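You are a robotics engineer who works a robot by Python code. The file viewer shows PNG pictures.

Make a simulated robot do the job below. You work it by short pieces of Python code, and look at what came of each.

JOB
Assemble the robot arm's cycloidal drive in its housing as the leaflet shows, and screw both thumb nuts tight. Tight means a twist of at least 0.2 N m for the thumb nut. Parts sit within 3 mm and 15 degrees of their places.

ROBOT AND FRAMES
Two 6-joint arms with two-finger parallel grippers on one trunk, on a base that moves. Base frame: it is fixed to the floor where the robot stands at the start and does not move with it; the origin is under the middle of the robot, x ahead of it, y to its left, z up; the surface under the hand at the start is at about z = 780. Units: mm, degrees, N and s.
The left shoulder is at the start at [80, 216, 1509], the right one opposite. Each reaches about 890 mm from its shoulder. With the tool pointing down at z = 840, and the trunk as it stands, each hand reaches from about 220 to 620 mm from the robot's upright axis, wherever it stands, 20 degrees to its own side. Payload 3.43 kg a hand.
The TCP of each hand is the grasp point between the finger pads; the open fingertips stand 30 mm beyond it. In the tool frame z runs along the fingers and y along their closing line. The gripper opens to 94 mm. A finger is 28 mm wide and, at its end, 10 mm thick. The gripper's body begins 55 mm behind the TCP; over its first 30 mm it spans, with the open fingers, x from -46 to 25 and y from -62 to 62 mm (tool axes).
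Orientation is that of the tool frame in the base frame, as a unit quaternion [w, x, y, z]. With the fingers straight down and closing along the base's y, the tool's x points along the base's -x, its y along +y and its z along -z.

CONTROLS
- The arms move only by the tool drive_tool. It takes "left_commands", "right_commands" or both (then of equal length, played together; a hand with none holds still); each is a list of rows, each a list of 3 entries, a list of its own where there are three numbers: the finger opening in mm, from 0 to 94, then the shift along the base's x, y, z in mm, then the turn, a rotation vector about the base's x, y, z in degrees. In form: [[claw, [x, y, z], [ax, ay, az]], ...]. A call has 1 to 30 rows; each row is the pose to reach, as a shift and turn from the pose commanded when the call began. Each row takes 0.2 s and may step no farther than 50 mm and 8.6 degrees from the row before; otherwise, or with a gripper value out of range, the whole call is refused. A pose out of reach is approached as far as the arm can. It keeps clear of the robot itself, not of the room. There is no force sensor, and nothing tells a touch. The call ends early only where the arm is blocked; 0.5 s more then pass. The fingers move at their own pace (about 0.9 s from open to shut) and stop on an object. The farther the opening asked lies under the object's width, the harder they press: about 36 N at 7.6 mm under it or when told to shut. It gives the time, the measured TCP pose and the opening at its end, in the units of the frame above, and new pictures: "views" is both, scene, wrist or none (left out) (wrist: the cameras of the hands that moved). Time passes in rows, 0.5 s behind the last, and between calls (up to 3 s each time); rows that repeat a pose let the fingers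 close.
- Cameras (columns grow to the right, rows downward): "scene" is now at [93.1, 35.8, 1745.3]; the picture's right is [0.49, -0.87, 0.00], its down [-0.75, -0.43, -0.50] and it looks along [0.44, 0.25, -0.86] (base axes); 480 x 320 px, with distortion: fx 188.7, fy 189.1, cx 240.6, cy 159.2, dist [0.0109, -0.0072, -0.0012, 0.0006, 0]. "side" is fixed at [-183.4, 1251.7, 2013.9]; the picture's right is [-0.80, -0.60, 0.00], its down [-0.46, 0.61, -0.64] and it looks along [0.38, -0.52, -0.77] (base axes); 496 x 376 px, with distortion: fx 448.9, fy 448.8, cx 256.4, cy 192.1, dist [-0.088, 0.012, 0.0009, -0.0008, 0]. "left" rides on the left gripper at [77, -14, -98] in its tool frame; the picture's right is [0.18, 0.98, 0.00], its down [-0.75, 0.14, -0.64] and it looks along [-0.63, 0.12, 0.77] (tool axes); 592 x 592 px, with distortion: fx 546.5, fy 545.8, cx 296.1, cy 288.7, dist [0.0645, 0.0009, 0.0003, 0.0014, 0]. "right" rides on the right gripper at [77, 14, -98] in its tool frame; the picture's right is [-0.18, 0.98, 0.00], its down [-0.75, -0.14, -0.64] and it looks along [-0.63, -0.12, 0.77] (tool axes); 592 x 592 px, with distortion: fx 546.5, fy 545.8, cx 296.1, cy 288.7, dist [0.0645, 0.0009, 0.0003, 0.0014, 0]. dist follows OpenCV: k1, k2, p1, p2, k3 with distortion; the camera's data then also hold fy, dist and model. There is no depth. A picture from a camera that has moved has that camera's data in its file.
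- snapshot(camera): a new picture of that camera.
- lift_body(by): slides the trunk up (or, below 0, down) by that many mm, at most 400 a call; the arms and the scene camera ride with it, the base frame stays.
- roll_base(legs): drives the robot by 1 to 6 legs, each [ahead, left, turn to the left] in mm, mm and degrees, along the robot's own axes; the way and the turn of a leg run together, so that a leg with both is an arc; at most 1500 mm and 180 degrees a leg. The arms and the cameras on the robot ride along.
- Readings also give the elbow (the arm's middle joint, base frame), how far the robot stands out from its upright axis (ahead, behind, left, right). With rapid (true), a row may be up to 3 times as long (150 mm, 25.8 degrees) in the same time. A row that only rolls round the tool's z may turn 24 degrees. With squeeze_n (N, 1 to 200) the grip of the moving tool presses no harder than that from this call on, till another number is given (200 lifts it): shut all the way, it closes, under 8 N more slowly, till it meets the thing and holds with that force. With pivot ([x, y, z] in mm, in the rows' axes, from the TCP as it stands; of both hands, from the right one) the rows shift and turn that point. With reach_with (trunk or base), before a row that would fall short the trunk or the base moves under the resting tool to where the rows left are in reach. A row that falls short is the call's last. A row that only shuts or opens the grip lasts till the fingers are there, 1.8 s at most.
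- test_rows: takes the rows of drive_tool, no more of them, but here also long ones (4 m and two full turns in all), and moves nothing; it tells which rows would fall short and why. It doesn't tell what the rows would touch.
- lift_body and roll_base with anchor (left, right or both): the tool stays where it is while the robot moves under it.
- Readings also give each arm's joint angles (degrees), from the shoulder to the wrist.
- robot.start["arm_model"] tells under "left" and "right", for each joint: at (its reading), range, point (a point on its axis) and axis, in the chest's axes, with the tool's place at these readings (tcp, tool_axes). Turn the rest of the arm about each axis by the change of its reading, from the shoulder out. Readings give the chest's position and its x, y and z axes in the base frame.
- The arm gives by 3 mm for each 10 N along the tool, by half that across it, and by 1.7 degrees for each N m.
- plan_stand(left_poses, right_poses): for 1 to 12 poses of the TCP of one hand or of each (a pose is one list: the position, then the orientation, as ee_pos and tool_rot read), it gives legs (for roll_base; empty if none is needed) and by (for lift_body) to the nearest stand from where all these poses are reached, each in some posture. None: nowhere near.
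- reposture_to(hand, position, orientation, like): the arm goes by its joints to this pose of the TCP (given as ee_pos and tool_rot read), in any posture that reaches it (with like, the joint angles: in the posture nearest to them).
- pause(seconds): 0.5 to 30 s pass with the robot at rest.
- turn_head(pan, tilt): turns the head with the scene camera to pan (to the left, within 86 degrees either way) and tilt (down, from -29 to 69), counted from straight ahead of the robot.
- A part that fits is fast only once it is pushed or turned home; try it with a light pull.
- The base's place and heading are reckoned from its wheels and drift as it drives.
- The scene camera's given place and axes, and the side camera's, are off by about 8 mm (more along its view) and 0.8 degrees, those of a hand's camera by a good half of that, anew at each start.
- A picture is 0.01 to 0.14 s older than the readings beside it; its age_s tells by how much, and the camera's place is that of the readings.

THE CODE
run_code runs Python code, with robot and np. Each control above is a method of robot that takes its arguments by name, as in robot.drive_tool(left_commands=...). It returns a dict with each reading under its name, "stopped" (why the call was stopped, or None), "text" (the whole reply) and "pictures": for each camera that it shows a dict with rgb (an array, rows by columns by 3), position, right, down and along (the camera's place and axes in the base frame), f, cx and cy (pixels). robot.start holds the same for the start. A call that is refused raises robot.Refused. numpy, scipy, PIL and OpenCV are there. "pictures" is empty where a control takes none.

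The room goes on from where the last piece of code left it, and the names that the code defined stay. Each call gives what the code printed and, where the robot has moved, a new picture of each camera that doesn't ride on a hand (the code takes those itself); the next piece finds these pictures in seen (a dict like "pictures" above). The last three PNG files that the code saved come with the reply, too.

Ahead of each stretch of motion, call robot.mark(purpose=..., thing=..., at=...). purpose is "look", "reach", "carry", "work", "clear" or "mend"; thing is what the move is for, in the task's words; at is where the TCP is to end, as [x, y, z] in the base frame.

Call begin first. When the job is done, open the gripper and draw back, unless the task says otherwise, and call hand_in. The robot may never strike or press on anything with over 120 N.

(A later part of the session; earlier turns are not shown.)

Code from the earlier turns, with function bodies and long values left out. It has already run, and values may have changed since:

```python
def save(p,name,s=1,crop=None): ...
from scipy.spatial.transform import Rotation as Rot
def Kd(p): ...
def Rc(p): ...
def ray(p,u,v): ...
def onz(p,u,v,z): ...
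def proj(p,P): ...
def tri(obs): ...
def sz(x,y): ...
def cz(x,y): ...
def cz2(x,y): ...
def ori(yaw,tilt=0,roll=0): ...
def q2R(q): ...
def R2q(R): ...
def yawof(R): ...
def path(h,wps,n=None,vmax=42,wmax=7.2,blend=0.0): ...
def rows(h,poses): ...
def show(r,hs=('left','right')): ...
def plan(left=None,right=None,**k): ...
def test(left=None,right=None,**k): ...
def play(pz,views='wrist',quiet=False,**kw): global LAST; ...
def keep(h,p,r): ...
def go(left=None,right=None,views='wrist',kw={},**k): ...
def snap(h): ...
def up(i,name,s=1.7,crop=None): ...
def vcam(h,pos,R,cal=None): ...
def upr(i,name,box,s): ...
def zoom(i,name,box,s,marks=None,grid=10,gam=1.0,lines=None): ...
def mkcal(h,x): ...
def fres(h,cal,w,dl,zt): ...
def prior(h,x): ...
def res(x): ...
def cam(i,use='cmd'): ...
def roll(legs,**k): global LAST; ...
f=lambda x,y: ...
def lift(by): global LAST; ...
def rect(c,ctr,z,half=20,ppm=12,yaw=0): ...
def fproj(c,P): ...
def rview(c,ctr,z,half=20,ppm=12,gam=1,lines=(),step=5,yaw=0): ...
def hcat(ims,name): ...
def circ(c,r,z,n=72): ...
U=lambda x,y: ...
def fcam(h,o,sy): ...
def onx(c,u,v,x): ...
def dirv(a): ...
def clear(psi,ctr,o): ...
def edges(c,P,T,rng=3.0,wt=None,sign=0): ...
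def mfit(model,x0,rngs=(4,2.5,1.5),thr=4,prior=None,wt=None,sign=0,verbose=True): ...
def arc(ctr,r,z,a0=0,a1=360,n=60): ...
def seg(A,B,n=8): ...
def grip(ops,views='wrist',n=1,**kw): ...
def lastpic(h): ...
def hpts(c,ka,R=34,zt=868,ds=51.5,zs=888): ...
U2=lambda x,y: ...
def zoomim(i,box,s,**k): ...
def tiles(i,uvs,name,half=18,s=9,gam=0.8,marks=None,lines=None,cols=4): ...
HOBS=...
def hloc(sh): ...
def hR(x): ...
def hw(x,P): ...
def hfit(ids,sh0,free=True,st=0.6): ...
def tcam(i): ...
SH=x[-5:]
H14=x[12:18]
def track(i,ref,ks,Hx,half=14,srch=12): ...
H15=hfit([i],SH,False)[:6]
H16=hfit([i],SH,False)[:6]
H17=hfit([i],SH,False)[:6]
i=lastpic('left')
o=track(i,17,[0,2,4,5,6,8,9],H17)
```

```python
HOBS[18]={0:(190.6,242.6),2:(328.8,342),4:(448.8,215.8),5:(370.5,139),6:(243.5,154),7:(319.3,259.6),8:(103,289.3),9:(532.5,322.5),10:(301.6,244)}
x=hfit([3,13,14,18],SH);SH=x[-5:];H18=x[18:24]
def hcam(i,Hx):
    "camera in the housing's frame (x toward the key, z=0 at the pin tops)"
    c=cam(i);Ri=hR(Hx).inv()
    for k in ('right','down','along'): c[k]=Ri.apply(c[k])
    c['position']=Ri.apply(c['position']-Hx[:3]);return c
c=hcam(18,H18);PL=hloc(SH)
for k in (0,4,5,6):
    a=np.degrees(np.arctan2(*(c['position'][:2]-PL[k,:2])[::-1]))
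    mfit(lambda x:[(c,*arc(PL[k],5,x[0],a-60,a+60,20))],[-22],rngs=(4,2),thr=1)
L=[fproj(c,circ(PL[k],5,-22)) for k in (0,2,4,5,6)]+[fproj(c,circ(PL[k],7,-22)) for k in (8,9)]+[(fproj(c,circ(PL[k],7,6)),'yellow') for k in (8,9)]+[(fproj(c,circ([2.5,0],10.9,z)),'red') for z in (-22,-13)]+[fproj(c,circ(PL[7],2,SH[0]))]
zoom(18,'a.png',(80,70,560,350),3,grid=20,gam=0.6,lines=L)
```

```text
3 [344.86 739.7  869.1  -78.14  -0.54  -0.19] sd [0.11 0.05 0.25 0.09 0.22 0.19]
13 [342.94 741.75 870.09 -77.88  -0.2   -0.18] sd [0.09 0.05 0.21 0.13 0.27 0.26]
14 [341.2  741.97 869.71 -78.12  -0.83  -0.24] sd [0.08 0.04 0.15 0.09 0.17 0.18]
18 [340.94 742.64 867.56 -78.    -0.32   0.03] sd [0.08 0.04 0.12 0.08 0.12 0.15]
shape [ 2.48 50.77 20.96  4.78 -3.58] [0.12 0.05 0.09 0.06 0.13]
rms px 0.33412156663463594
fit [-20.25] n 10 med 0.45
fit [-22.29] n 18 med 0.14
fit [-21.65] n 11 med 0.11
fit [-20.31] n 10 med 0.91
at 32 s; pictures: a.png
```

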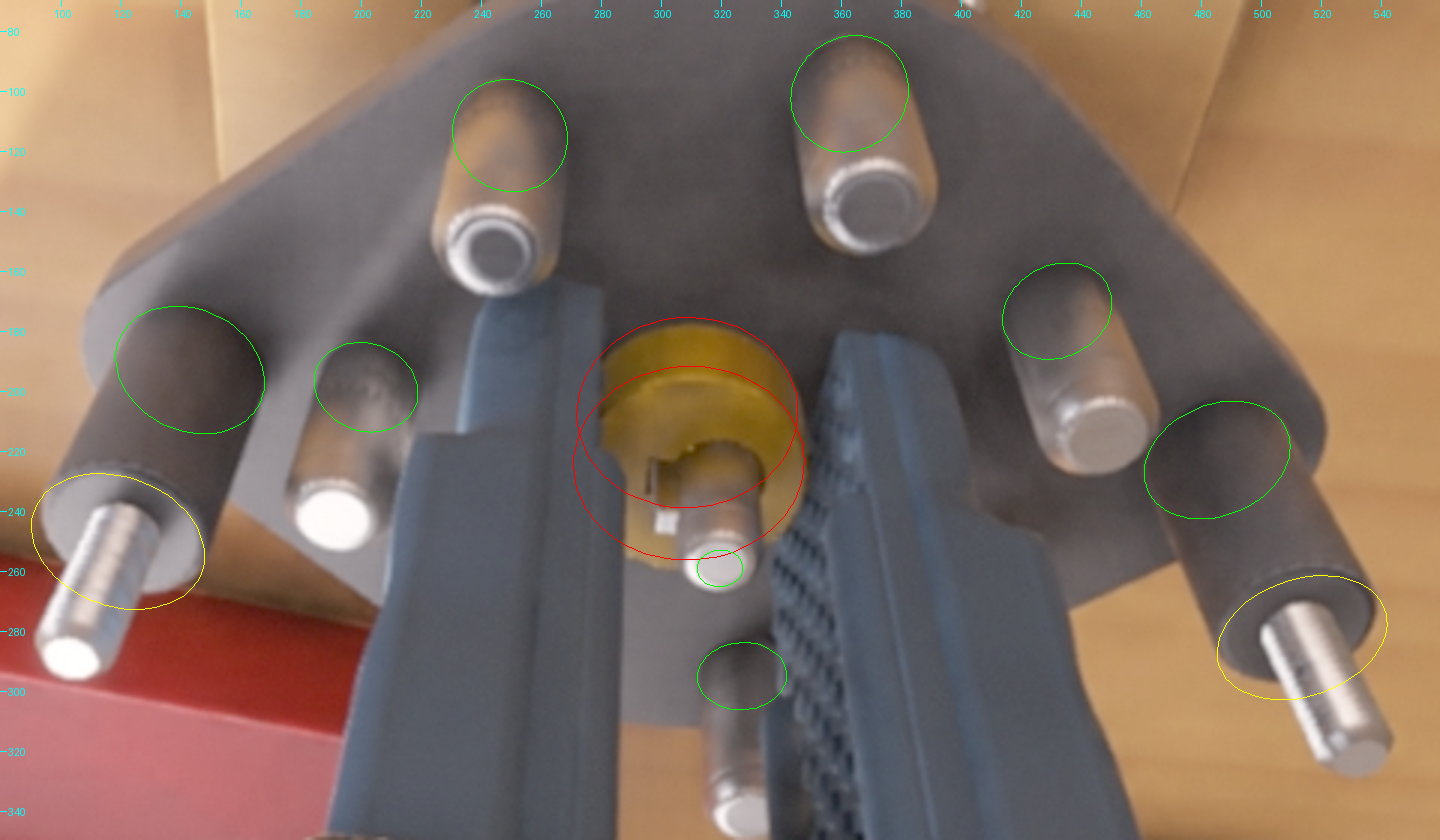

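```python
p=np.array([341.4,740.4,877.3]);R=ori(7)
r=play({'left':[(p,R,0.),(p,R,0.)]},views=None)
robot.mark(purpose='clear',thing='yellow cam',at=[341,738,945])
r=grip({'left':27.},views=None)
pz=plan(left=[([341.4,740.4,908],R,27),([343,734,945],ori(12),68)],n=5)
r=play(pz);i=lastpic('left');up(i,'l.png',2)
hcat([rview(cam(1),(593.6,83.5),789,38,12)],'a.png')
```

```text
left pos [342.5, 738.8, 878.9] cmd [341.4 740.4 877.3] yaw 7.2 rot err [ 0.13 -0.22  0.22] open 20.8 J [48.1, 40.9, 0.0, 48.7, 0.2, -89.2, -53.4]
t 32.3 chest [25.1, 2.7, 1373.4] base [24.9, 1.2, 12.5] stopped None
left pos [341.5, 739.2, 878.6] cmd [341.4 740.4 877.3] yaw 7.2 rot err [ 0.13 -0.22  0.22] open 27.0 J [48.1, 40.7, 0.0, 48.7, 0.2, -89.1, -53.5]
t 33.9 chest [24.5, 2.8, 1373.4] base [24.8, 1.2, 12.5] stopped None
pic 19 left
left pos [341.5, 730.9, 945.8] cmd [343. 734. 945.] yaw 12.2 rot err [ 0.13 -0.1   0.17] open 68.0 J [47.6, 39.3, 0.0, 63.6, 0.0, -102.6, -48.1]
t 35.4 chest [24.4, 2.8, 1373.4] base [24.8, 1.2, 12.5] stopped None
at 35 s; pictures: scene, side, l.png, a.png
```

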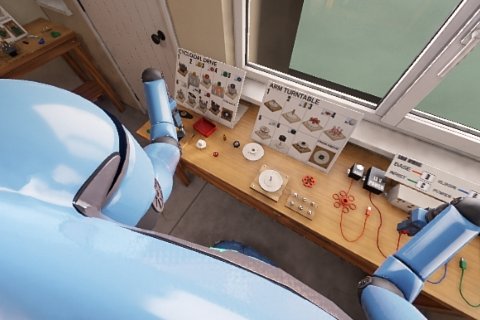

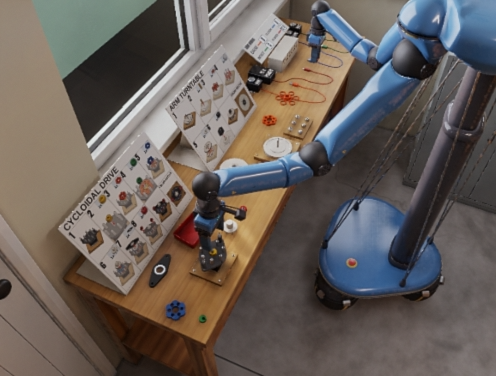

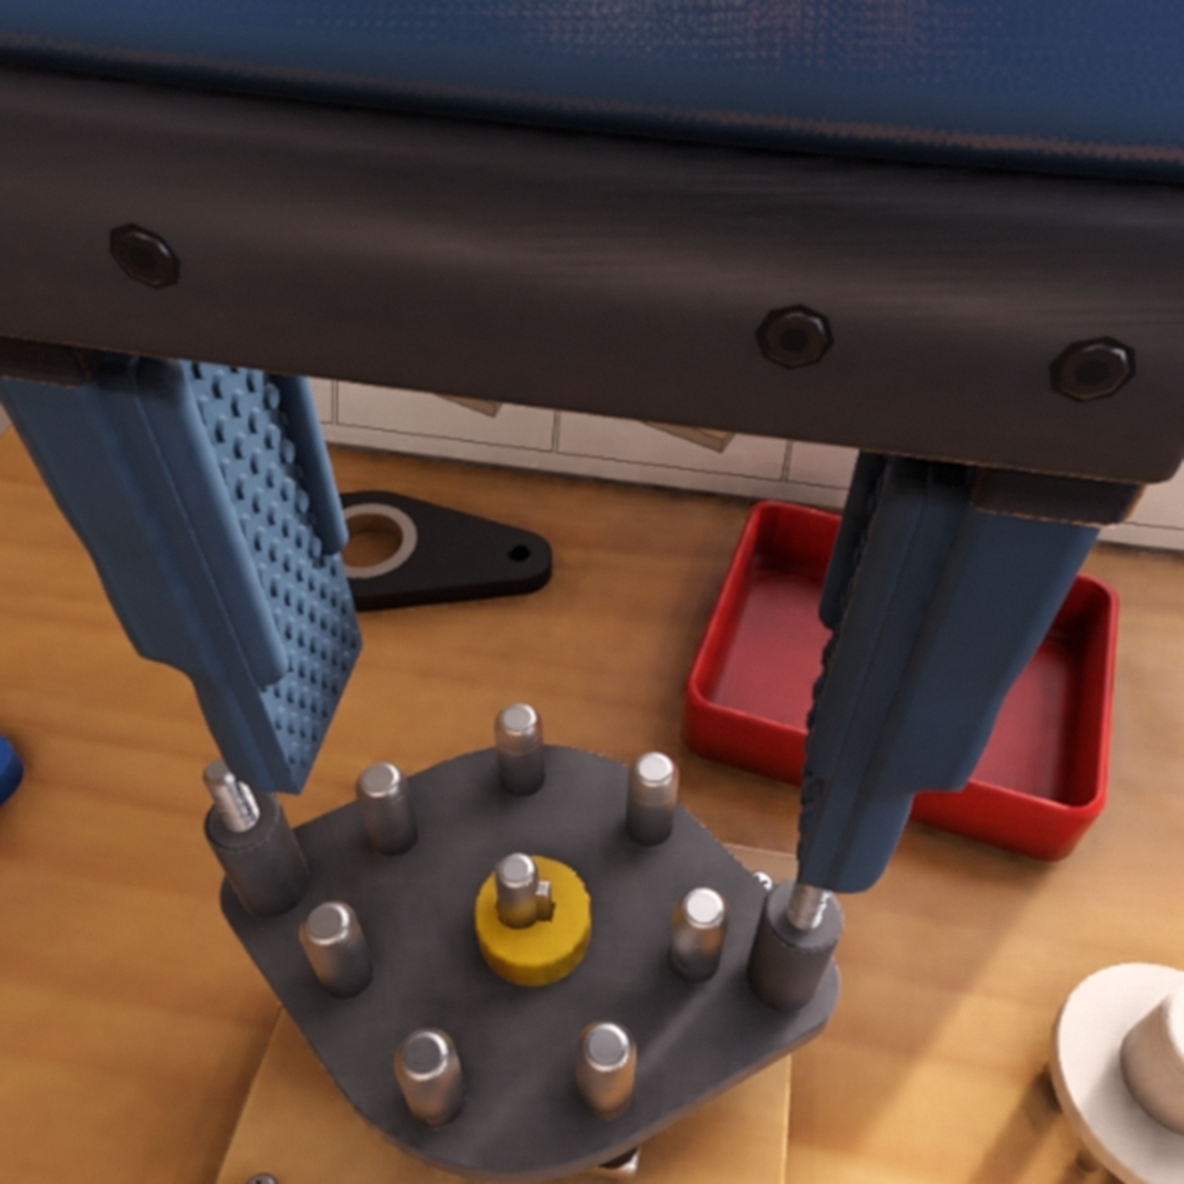

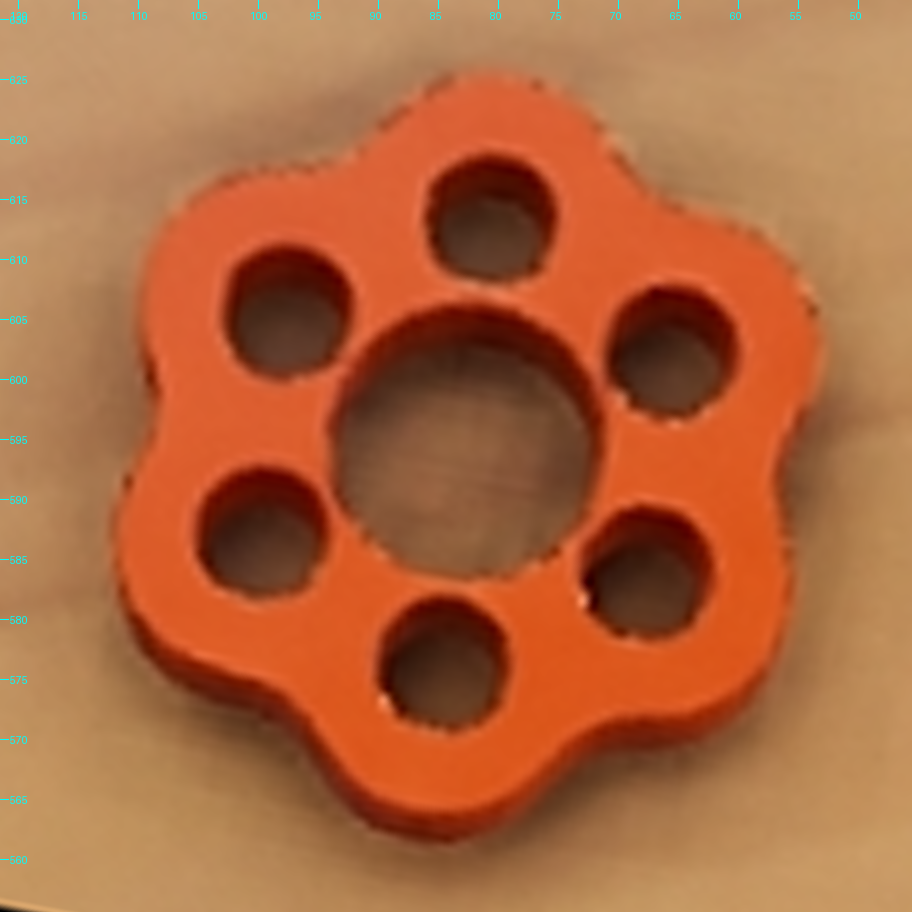

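```python
def dprof(t,cl=0.4,R=34,e=2.5):
    x=R*np.cos(t)-e*np.cos(7*t);y=R*np.sin(t)-e*np.sin(7*t)
    dx=-R*np.sin(t)+7*e*np.sin(7*t);dy=R*np.cos(t)-7*e*np.cos(7*t);L=np.hypot(dx,dy)
    return np.c_[x-(5+cl)*dy/L,y+(5+cl)*dx/L]
def place2(P,ctr,ang,z):
    a=np.radians(ang);M=np.array([[np.cos(a),-np.sin(a)],[np.sin(a),np.cos(a)]])
    return np.c_[P@M.T+np.array(ctr[:2]),np.full(len(P),z)]
def dcurve(ctr,ang,z,cl=0.4,t0=0,t1=360,n=120,e=2.5):
    t=np.radians(np.linspace(t0,t1,n,endpoint=False));return place2(dprof(t,cl,e=e),ctr,ang,z),place2(dprof(t+.003,cl,e=e),ctr,ang,z)
def dmodel(c,ctr,ang,z,cl=0.4,rb=11.3,rh=5.5,Rh=18.7,hoff=30,e=2.5,holes=range(6)):
    return [(c,*dcurve(ctr,ang,z,cl,e=e)),(c,*arc(ctr,rb,z,n=40))]+[(c,*arc(np.array(ctr[:2])+Rh*dirv(ang+hoff+60*k),rh,z,n=20)) for k in holes]
c=cam(1)
x=mfit(lambda x:dmodel(c,x[:2],x[2],789,*x[3:7],e=x[7]),[594.8,82.5,23.7,0.4,11.3,5.5,18.7,2.5],rngs=(2,1.5,1.2))
print('leaflet corner',onz(c,415/1.5,272/1.5,780),onz(c,885/1.5,88/1.5,780))
OP=[594.8,82.5]
WL=[([400,560,925],ori(25),70),([480,300,905],ori(42),70),([588,88,875],ori(53.7),70),([594,83,858],ori(53.7),70)]
test(left=WL)
```

```text
fit [594.72  82.57  23.92   0.6   11.55   5.54  18.59   2.53] n 279 med 0.13
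leaflet corner [691.44  40.82 780.  ] [634.32 296.38 780.  ]
19 rows: every row is in reach
at 35 s; pictures: scene, side
```

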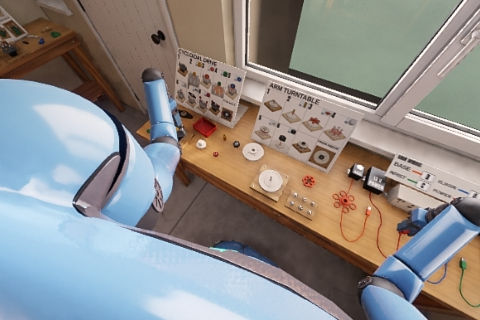

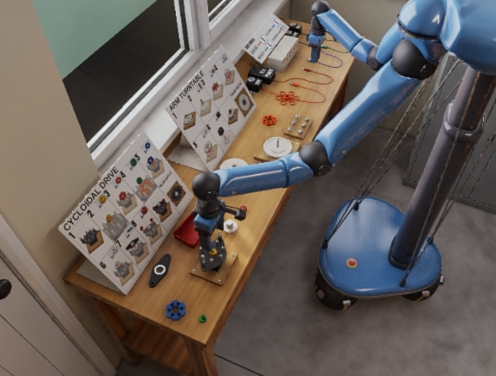

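```python
robot.mark(purpose='reach',thing='orange disc',at=[594.7,82.6,814])
WL=[([400,560,930],ori(25),68),([480,300,908],ori(42),68),([586,95,875],ori(53.9),68),([594,83,853],ori(53.9),68)]
r=go(left=WL);i=lastpic('left');up(i,'l.png',1.8)
c=cam(i);hcat([rview(c,(594.7,82.6),789,38,12)],'a.png')
```

```text
pic 20 left
left pos [595.0, 80.7, 854.1] cmd [594.  83. 853.] yaw 54.0 rot err [ 0.46 -0.15  0.1 ] open 68.0 J [-28.1, 36.1, 0.0, 52.8, -0.3, -89.0, 69.6]
t 39.8 chest [23.4, 3.5, 1375.2] base [24.8, 1.2, 12.5] stopped None
at 40 s; pictures: scene, side, l.png, a.png
```

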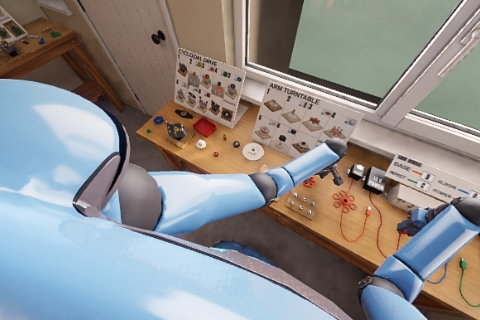

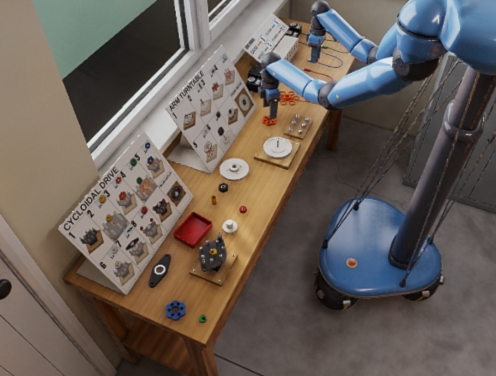

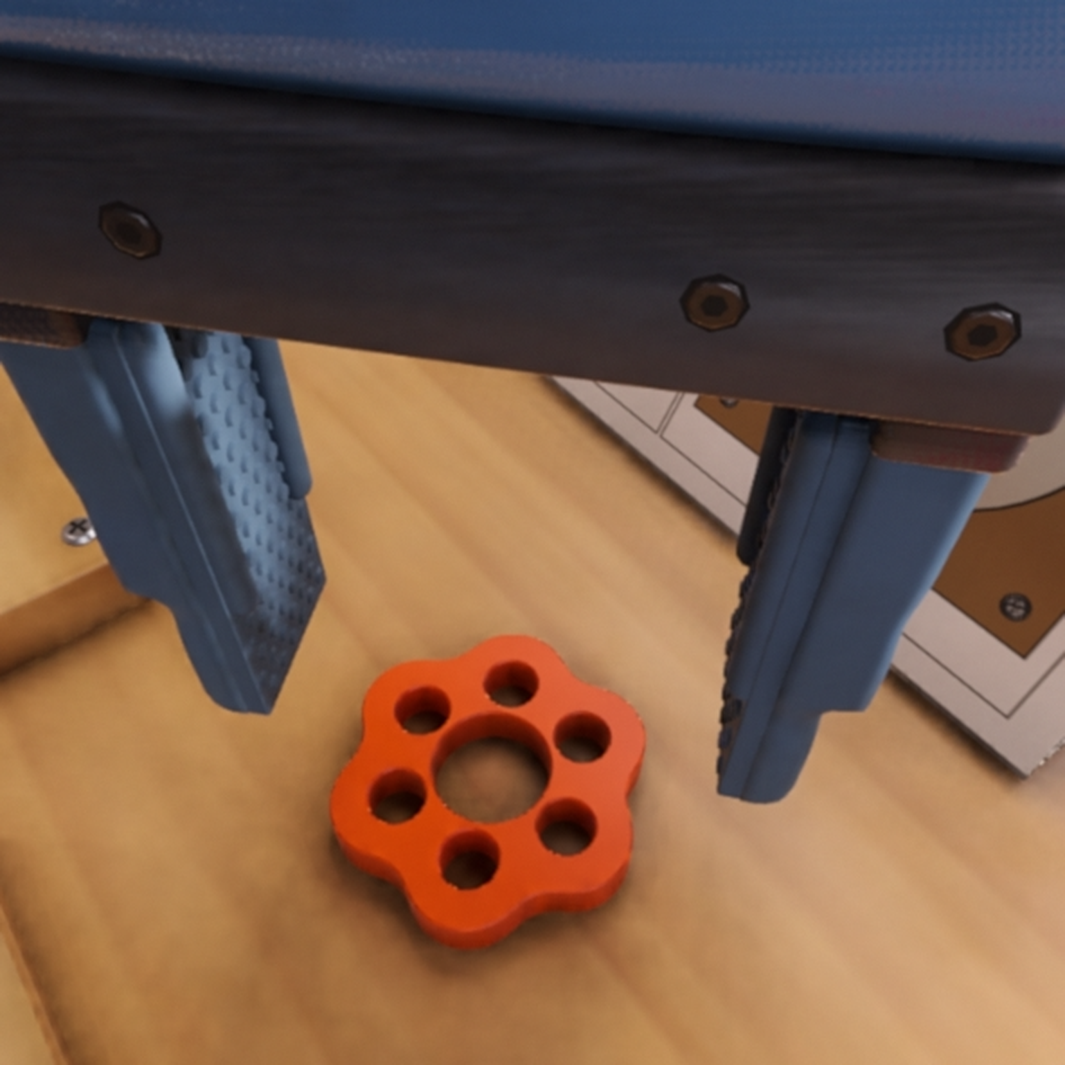

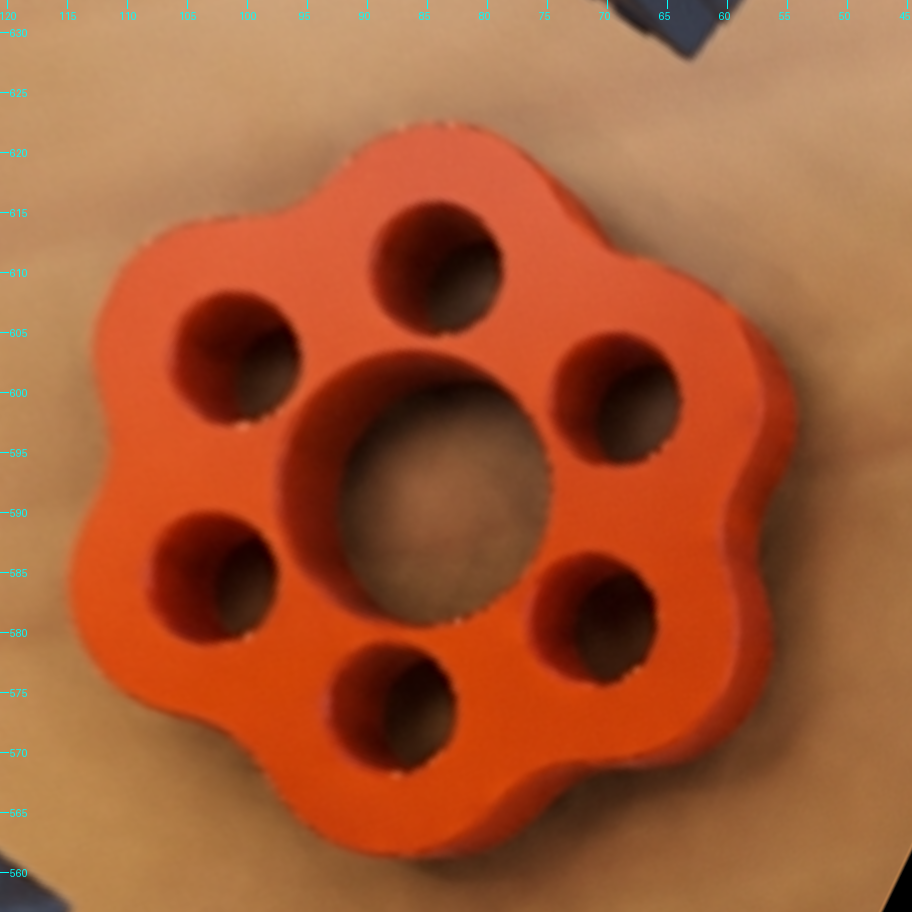

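```python
c=cam(20)
def dfit(c,x0,hoff=30,outer=True,holes=range(6),mask=None,**k):
    def m(x):
        M=dmodel(c,x[:2],x[2],x[3],0.55,11.45,5.5,18.5,hoff,holes=holes)
        if not outer: M=M[1:]
        if mask: M=[(c,P[mask(P)],T[mask(P)]) for c,P,T in M if mask(P).sum()>0]
        return M
    return mfit(m,x0,**k)
def dfit(c,x0,hoff=30,outer=True,holes=range(6),**k):
    return mfit(lambda x:dmodel(c,x[:2],x[2],x[3],0.55,11.45,5.5,18.5,hoff,holes=holes)[0 if outer else 1:],x0,**k)
x=mfit(lambda x:dmodel(c,x[:2],x[2],788.5,*x[3:7],e=x[7]),[592.3,86.3,24,0.5,11.4,5.5,18.5,2.5],rngs=(2.5,1.5,1.2))
xo=dfit(c,[*x[:3],788.5],rngs=(2,1.5))
xb=mfit(lambda x:[(c,*arc(xo[:2],11.45,x[0],20,110,20))],[779],rngs=(3,2))
```

```text
fit [592.07  86.2   24.01   0.7   11.48   5.44  18.42   2.47] n 268 med 0.3
fit [592.25  86.66  24.   787.54] n 276 med 0.32
fit [778.41] n 20 med 0.1
at 40 s; pictures: none, as the robot has not moved
```

```python
pz=plan(left=[([592.2,86.5,813.2],ori(54),66)],n=4)
pz['left']+=[pz['left'][-1],(pz['left'][-1][0],pz['left'][-1][1],0.)]
r=play(pz);i=lastpic('left');up(i,'l.png',1.8)
t=tcam(i);hcat([rview(t,(0,0),-25.5,42,11)],'a.png')
```

```text
pic 21 left
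left pos [591.6, 86.2, 814.5] cmd [592.2  86.5 813.2] yaw 54.0 rot err [ 0.05 -0.1   0.  ] open 55.8 J [-27.7, 37.2, 0.0, 43.4, 0.0, -80.4, 69.2]
t 42.0 chest [23.4, 3.2, 1375.2] base [24.8, 1.2, 12.5] stopped None
at 42 s; pictures: scene, side, l.png, a.png
```

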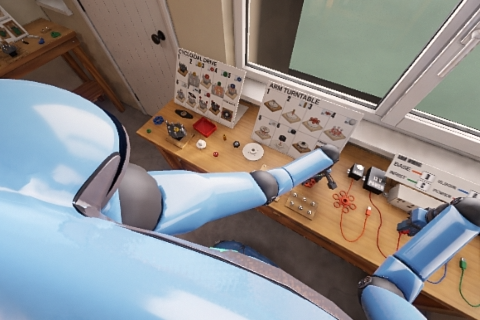

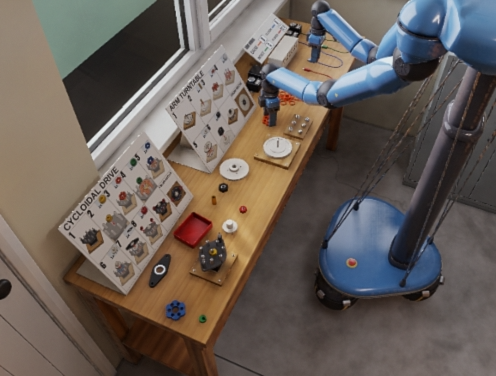

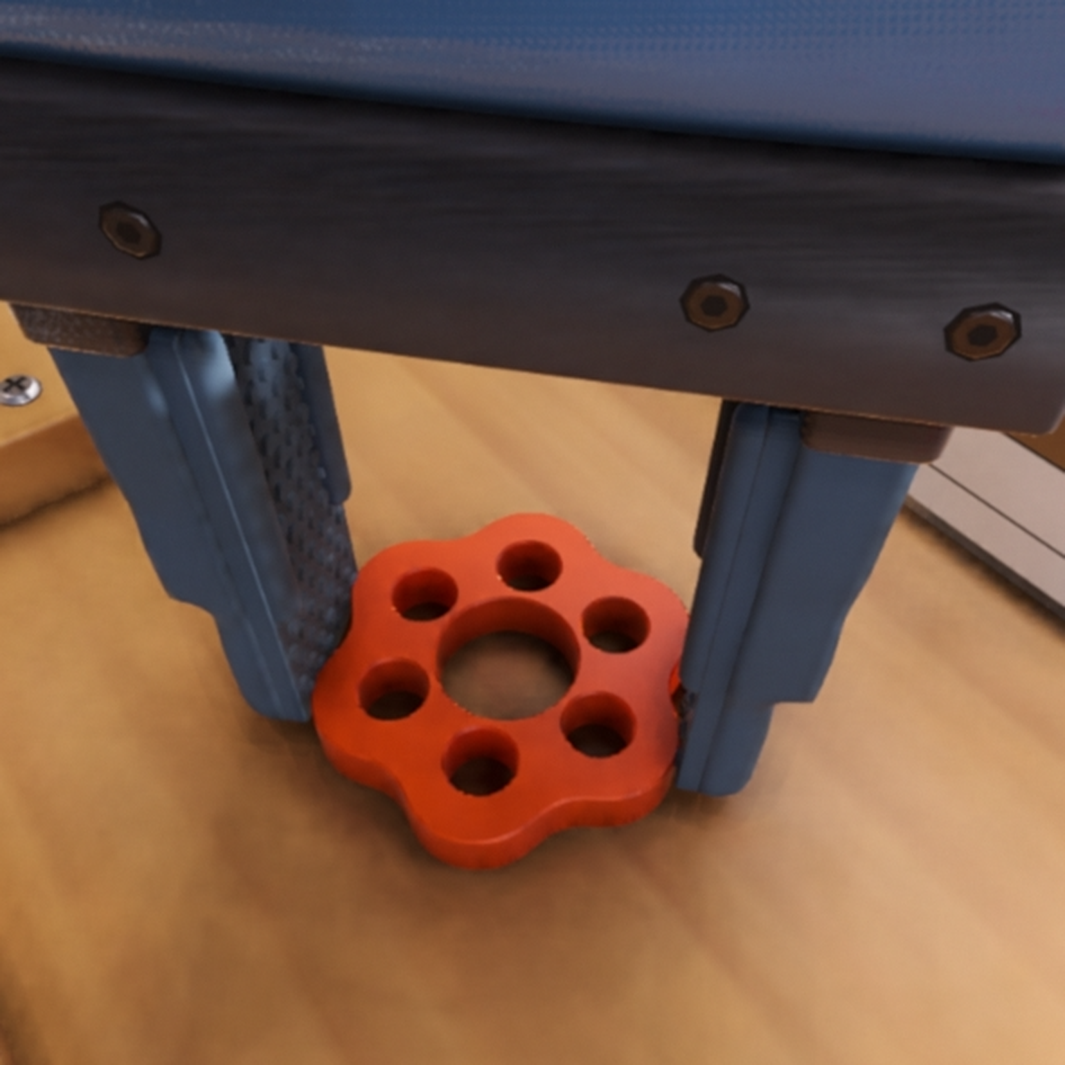

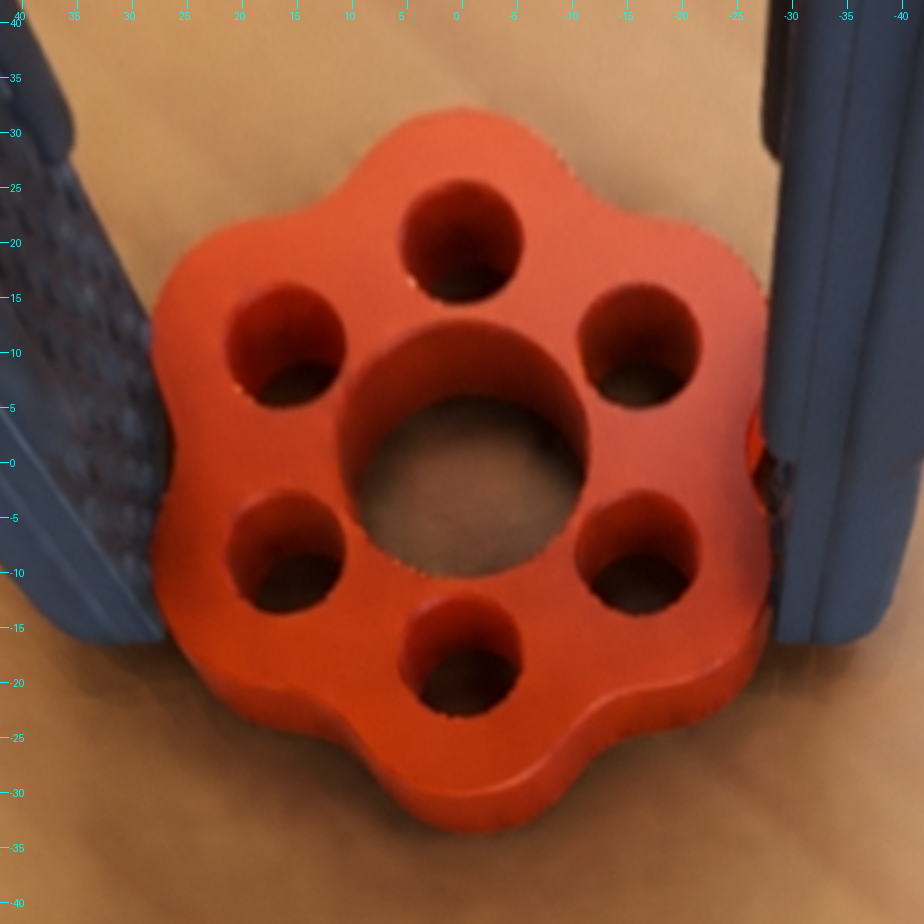

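```python
def tilted(M,ctr,tx,ty):
    Rr=Rot.from_rotvec([tx,ty,0],degrees=True);ctr=np.array(ctr)
    return [(c,Rr.apply(P-ctr)+ctr,Rr.apply(T-ctr)+ctr) for c,P,T in M]
def dfit6(c,x0,hoff=30,outer=True,holes=range(6),**k):
    return mfit(lambda x:tilted(dmodel(c,x[:2],x[2],x[3],0.55,11.45,5.5,18.5,hoff,holes=holes)[0 if outer else 1:],[x[0],x[1],x[3]],x[4],x[5]),x0,**k)
t=tcam(21)
x=dfit(t,[1.2,0,30,-25.5],rngs=(2.5,1.5,1.2))
x=dfit6(t,[*x,0,0],rngs=(2,1.5));x=dfit6(t,x,outer=False,rngs=(2,1.5))
x=dfit6(cam(20),[*xo,0,0],rngs=(2,1.5))
```

```text
fit [  0.29  -0.3   30.03 -24.47] n 237 med 0.44
fit [  0.57  -0.2   29.99 -24.94  -0.04  -0.7 ] n 255 med 0.45
fit [  0.8   -0.14  29.77 -25.09  -0.64  -1.49] n 157 med 0.33
fit [592.26  86.73  23.94 787.41   0.08  -0.35] n 276 med 0.33
at 42 s; pictures: none, as the robot has not moved
```

```python
DO=np.array([0.5,-0.15])
def rot2(v,a): a=np.radians(a);return np.array([v[0]*np.cos(a)-v[1]*np.sin(a),v[0]*np.sin(a)+v[1]*np.cos(a)])
tg=np.array([341.4,742.2])+2.5*dirv(-78)-rot2(DO,72)
WL=[([588,92,870],ori(54),0),([480,310,908],ori(60),0),([375,640,950],ori(69),0),([tg[0]+1,tg[1]-3,940],ori(72),0),([*tg,916],ori(72),0)]
test(left=WL)
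robot.mark(purpose='carry',thing='orange disc',at=[*tg,900])
r=go(left=WL);i=lastpic('left');up(i,'l.png',2)
uv=fproj(cam(i),hw(H14,hloc(SH)));print(uv)
tiles(i,uv[[0,1,4,5,6,8,9,3]],'a.png',marks=uv,half=22,s=7)
```

```text
21 rows: every row is in reach
pic 22 left
left pos [341.9, 738.4, 916.6] cmd [341.62 739.33 916.  ] yaw 72.2 rot err [ 0.07 -0.09  0.18] open 55.8 J [48.0, 40.1, 0.0, 56.7, 0.1, -96.7, 11.5]
t 46.7 chest [23.8, 3.5, 1375.2] base [24.8, 1.2, 12.5] stopped None
[[274.02  93.31]
 [206.78 161.61]
 [225.68 240.44]
 [298.99 276.37]
 [379.69 254.99]
 [420.6  183.89]
 [378.61 105.18]
 [311.92 198.59]
 [245.29  59.65]
 [358.36 346.65]
 [306.89 176.06]]
at 47 s; pictures: scene, side, l.png, a.png
```

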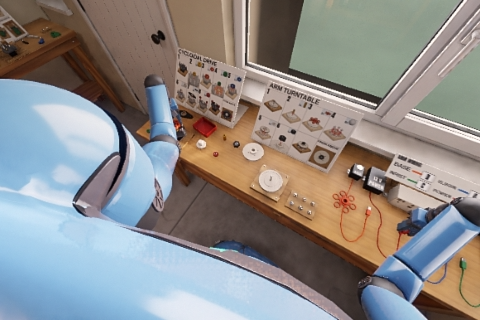

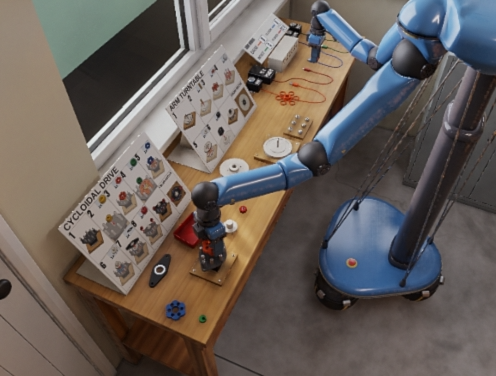

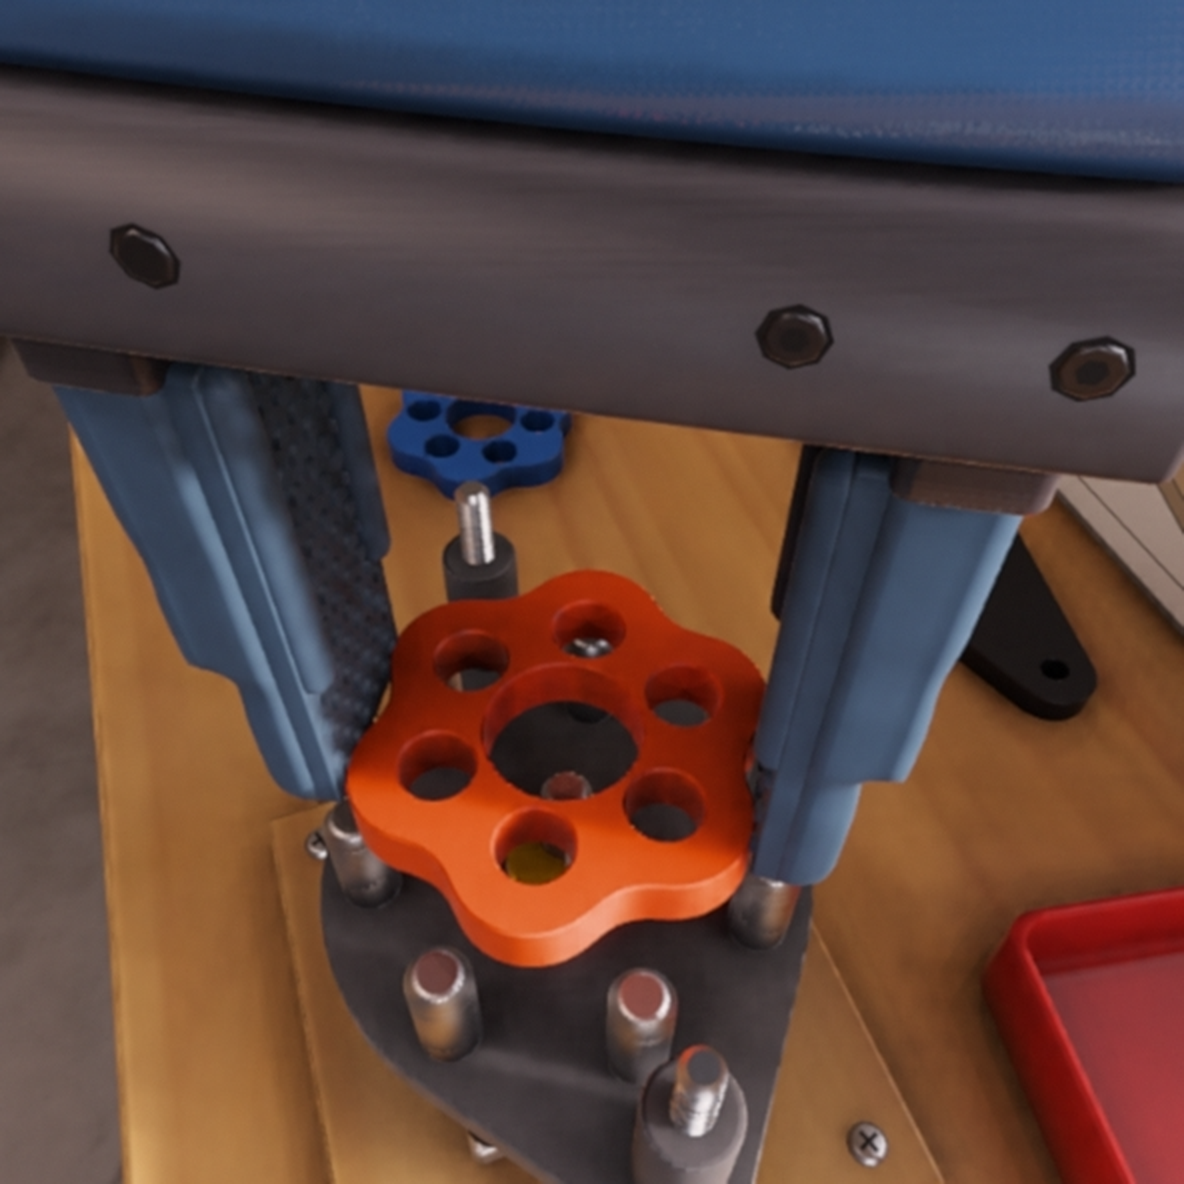

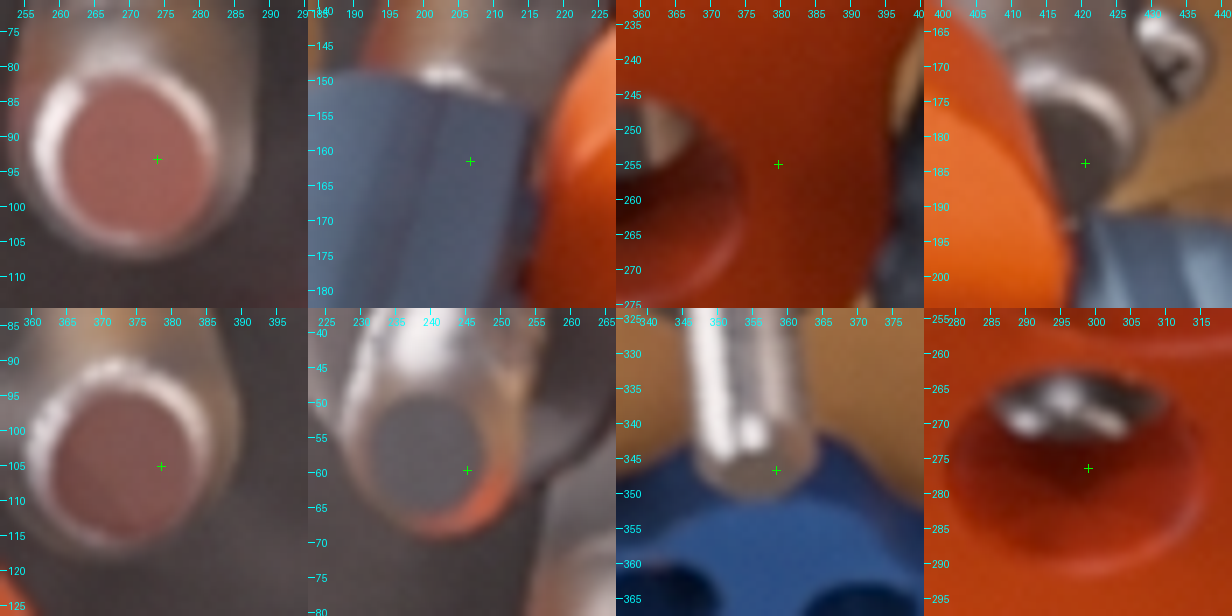

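```python
HOBS[22]={0:(270.3,92.8),6:(372.8,104.3),8:(239.8,57.5),9:(355,347.2),5:(415.5,184),7:(308.3,199)}
tiles(22,list(HOBS[22].values()),'a.png',marks=list(HOBS[22].values()),half=16,s=9,cols=3)
x=hfit([3,13,14,18,22],SH);SH=x[-5:];H22=x[24:30]
print({k:np.round(fproj(cam(22),hw(H22,hloc(SH)))[k]-v,2).tolist() for k,v in HOBS[22].items()})
t=tcam(22);xd=dfit(t,[0.5,-.2,30,-24.9],rngs=(2,1.5),outer=False);xd=dfit(tcam(21),[0.5,-.2,30,-24.9],rngs=(2,1.5),outer=False)
```

```text
3 [344.86 739.7  869.07 -78.14  -0.52  -0.23] sd [0.11 0.05 0.25 0.09 0.22 0.19]
13 [342.95 741.75 870.05 -77.87  -0.18  -0.22] sd [0.09 0.05 0.2  0.13 0.27 0.25]
14 [341.21 741.98 869.68 -78.12  -0.82  -0.29] sd [0.08 0.04 0.15 0.09 0.17 0.18]
18 [340.95 742.64 867.51 -78.    -0.31  -0.01] sd [0.08 0.04 0.12 0.08 0.12 0.15]
22 [342.44 742.55 868.48 -77.92   0.64  -0.04] sd [0.05 0.19 0.34 0.08 0.22 0.21]
shape [ 2.61 50.75 21.03  4.78 -3.55] [0.1  0.04 0.08 0.06 0.13]
rms px 0.3357424896064136
{0: [-0.52, 0.36], 6: [0.33, 0.62], 8: [0.08, -0.23], 9: [0.04, -0.11], 5: [0.33, -0.22], 7: [-0.26, -0.47]}
fit [  0.9   -0.06  29.95 -25.56] n 146 med 0.45
fit [  0.17  -0.29  30.04 -24.04] n 155 med 0.43
at 47 s; pictures: a.png
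```

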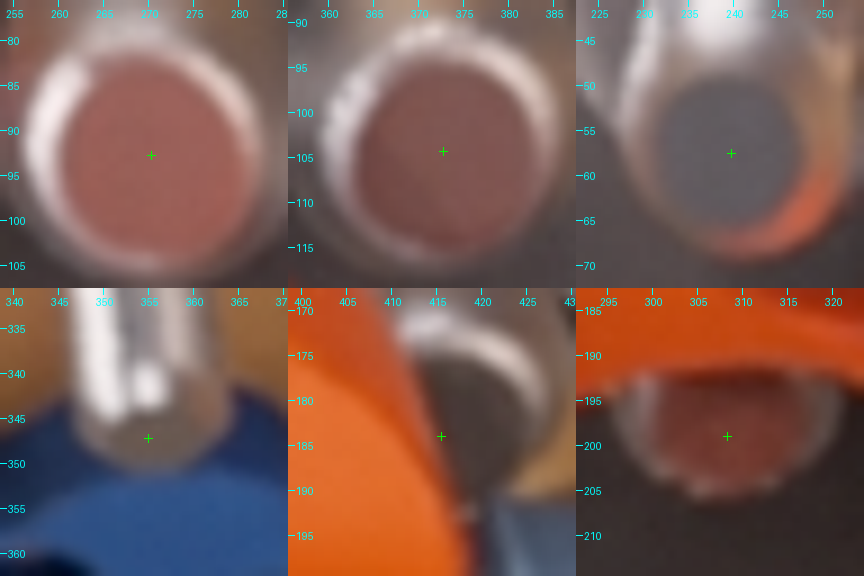

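```python
r=go(left=[([342.7,739.7,904],ori(72),0)],n=3);i=lastpic('left')
o=track(i,22,[0,6,8,9],H22,half=13);uv=fproj(cam(i),hw(H22,hloc(SH)))
tiles(i,list(o.values()),'a.png',marks=list(o.values()),half=18,s=8)
H23=hfit([i],SH,False,st=0.4)[:6]
up(i,'l.png',3,(130,30,500,390))
```

```text
pic 23 left
left pos [343.1, 738.7, 904.7] cmd [342.7 739.7 904. ] yaw 72.2 rot err [ 0.07 -0.09  0.18] open 55.8 J [47.9, 40.4, 0.0, 54.1, 0.1, -94.4, 11.6]
t 47.5 chest [23.6, 3.6, 1375.2] base [24.8, 1.2, 12.5] stopped None
23 [342.1  742.3  868.47 -77.96   0.24  -0.32] sd [0.06 0.18 0.3  0.08 0.18 0.21]
rms px 0.40590147092281376
at 47 s; pictures: scene, side, a.png, l.png
```

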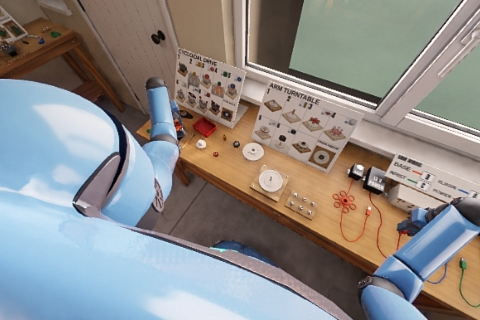

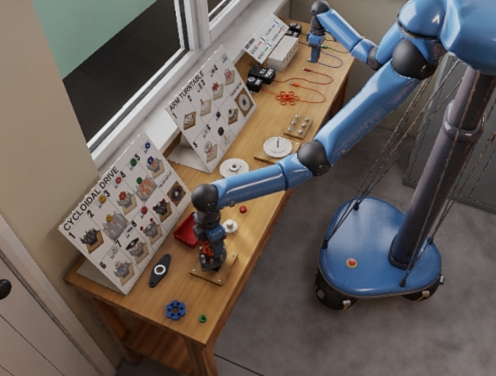

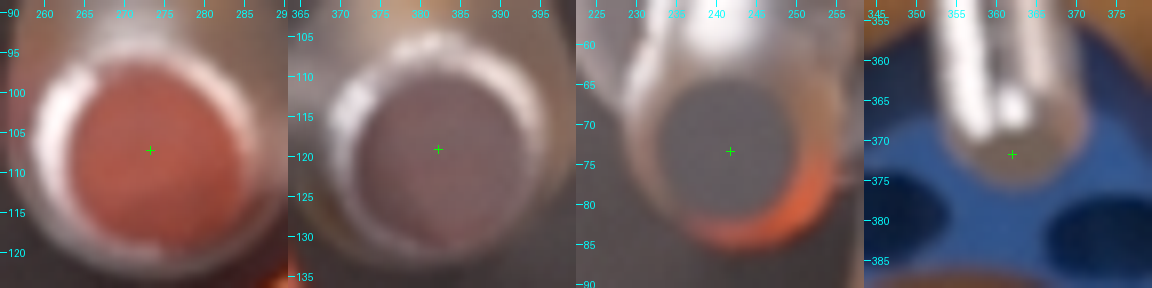

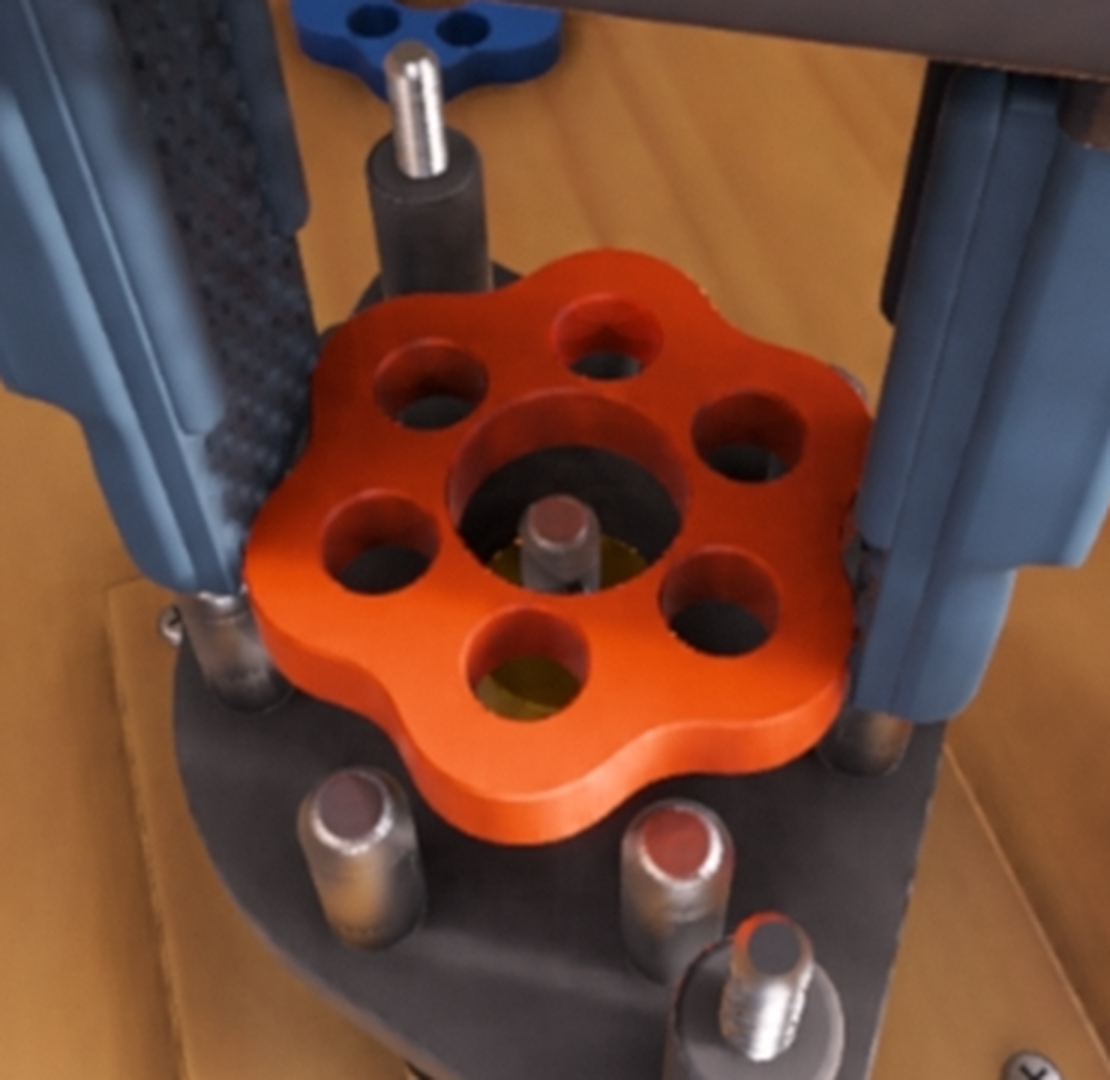

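```python
r=go(left=[([342.3,739.5,898.2],ori(72),0)],n=3);i=lastpic('left')
o=track(i,23,[0,6,8,9],H23,half=13)
H24=hfit([i],SH,False,st=0.4)[:6]
xd=dfit(tcam(i),[0.5,-.2,30,-24.9],rngs=(2,1.5),outer=False)
up(i,'l.png',3,(130,30,500,390))
```

```text
pic 24 left
left pos [344.1, 737.5, 900.8] cmd [342.3 739.5 898.2] yaw 72.2 rot err [ 0.07 -0.09  0.18] open 55.8 J [47.8, 40.6, 0.0, 52.8, 0.1, -93.3, 11.7]
t 48.5 chest [23.5, 3.4, 1375.2] base [24.8, 1.2, 12.5] stopped None
24 [341.53 741.62 868.3  -77.99  -0.04  -0.39] sd [0.06 0.18 0.29 0.08 0.17 0.21]
rms px 0.49893605100093624
fit [  0.89  -0.03  29.91 -25.52] n 153 med 0.39
at 48 s; pictures: scene, side, l.png
```

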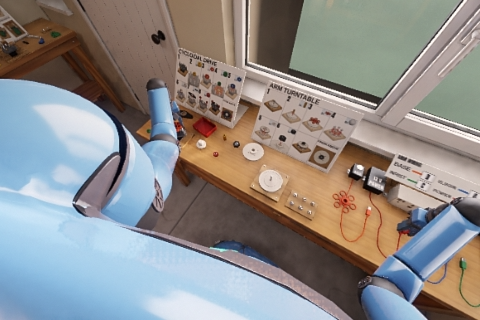

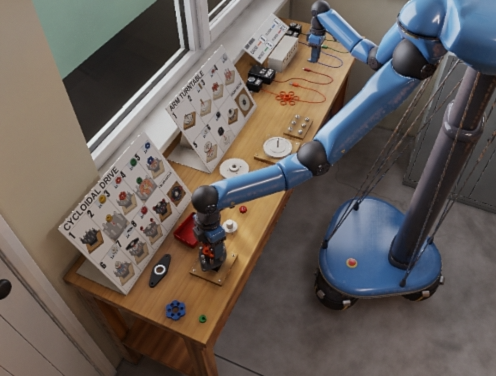

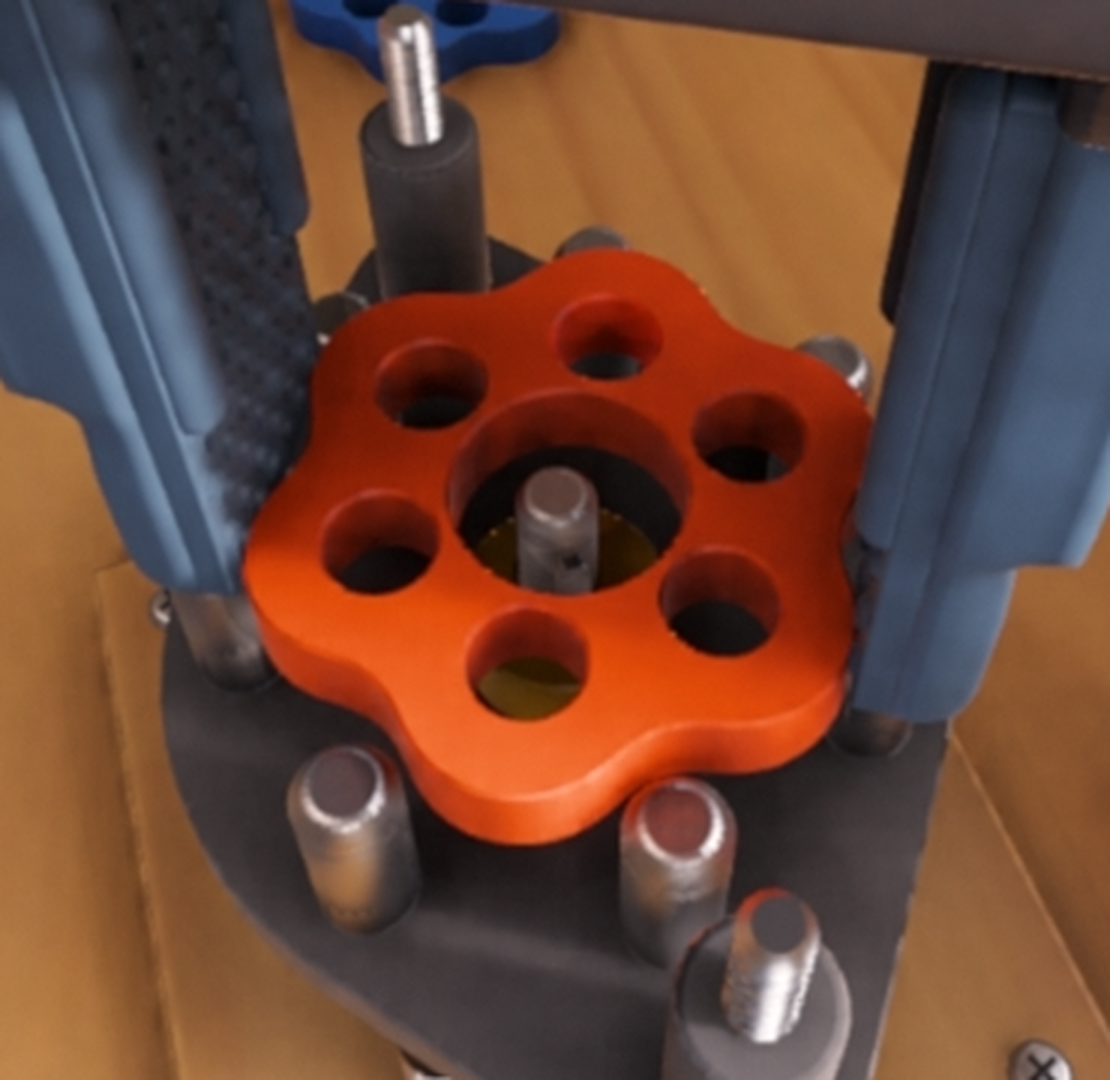

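```python
uv=fproj(cam(24),hw(H24,hloc(SH)))
tiles(24,uv[[0,6,8,9,7,2]],'a.png',marks=uv,half=18,s=10,cols=3,lines=[fproj(cam(24),hw(H24,circ(hloc(SH)[k],r_,hloc(SH)[k][2]))) for k,r_ in ((0,3),(6,3),(8,1.9),(9,1.9),(7,2.2),(2,3))])
```

```text
at 48 s; pictures: a.png
```

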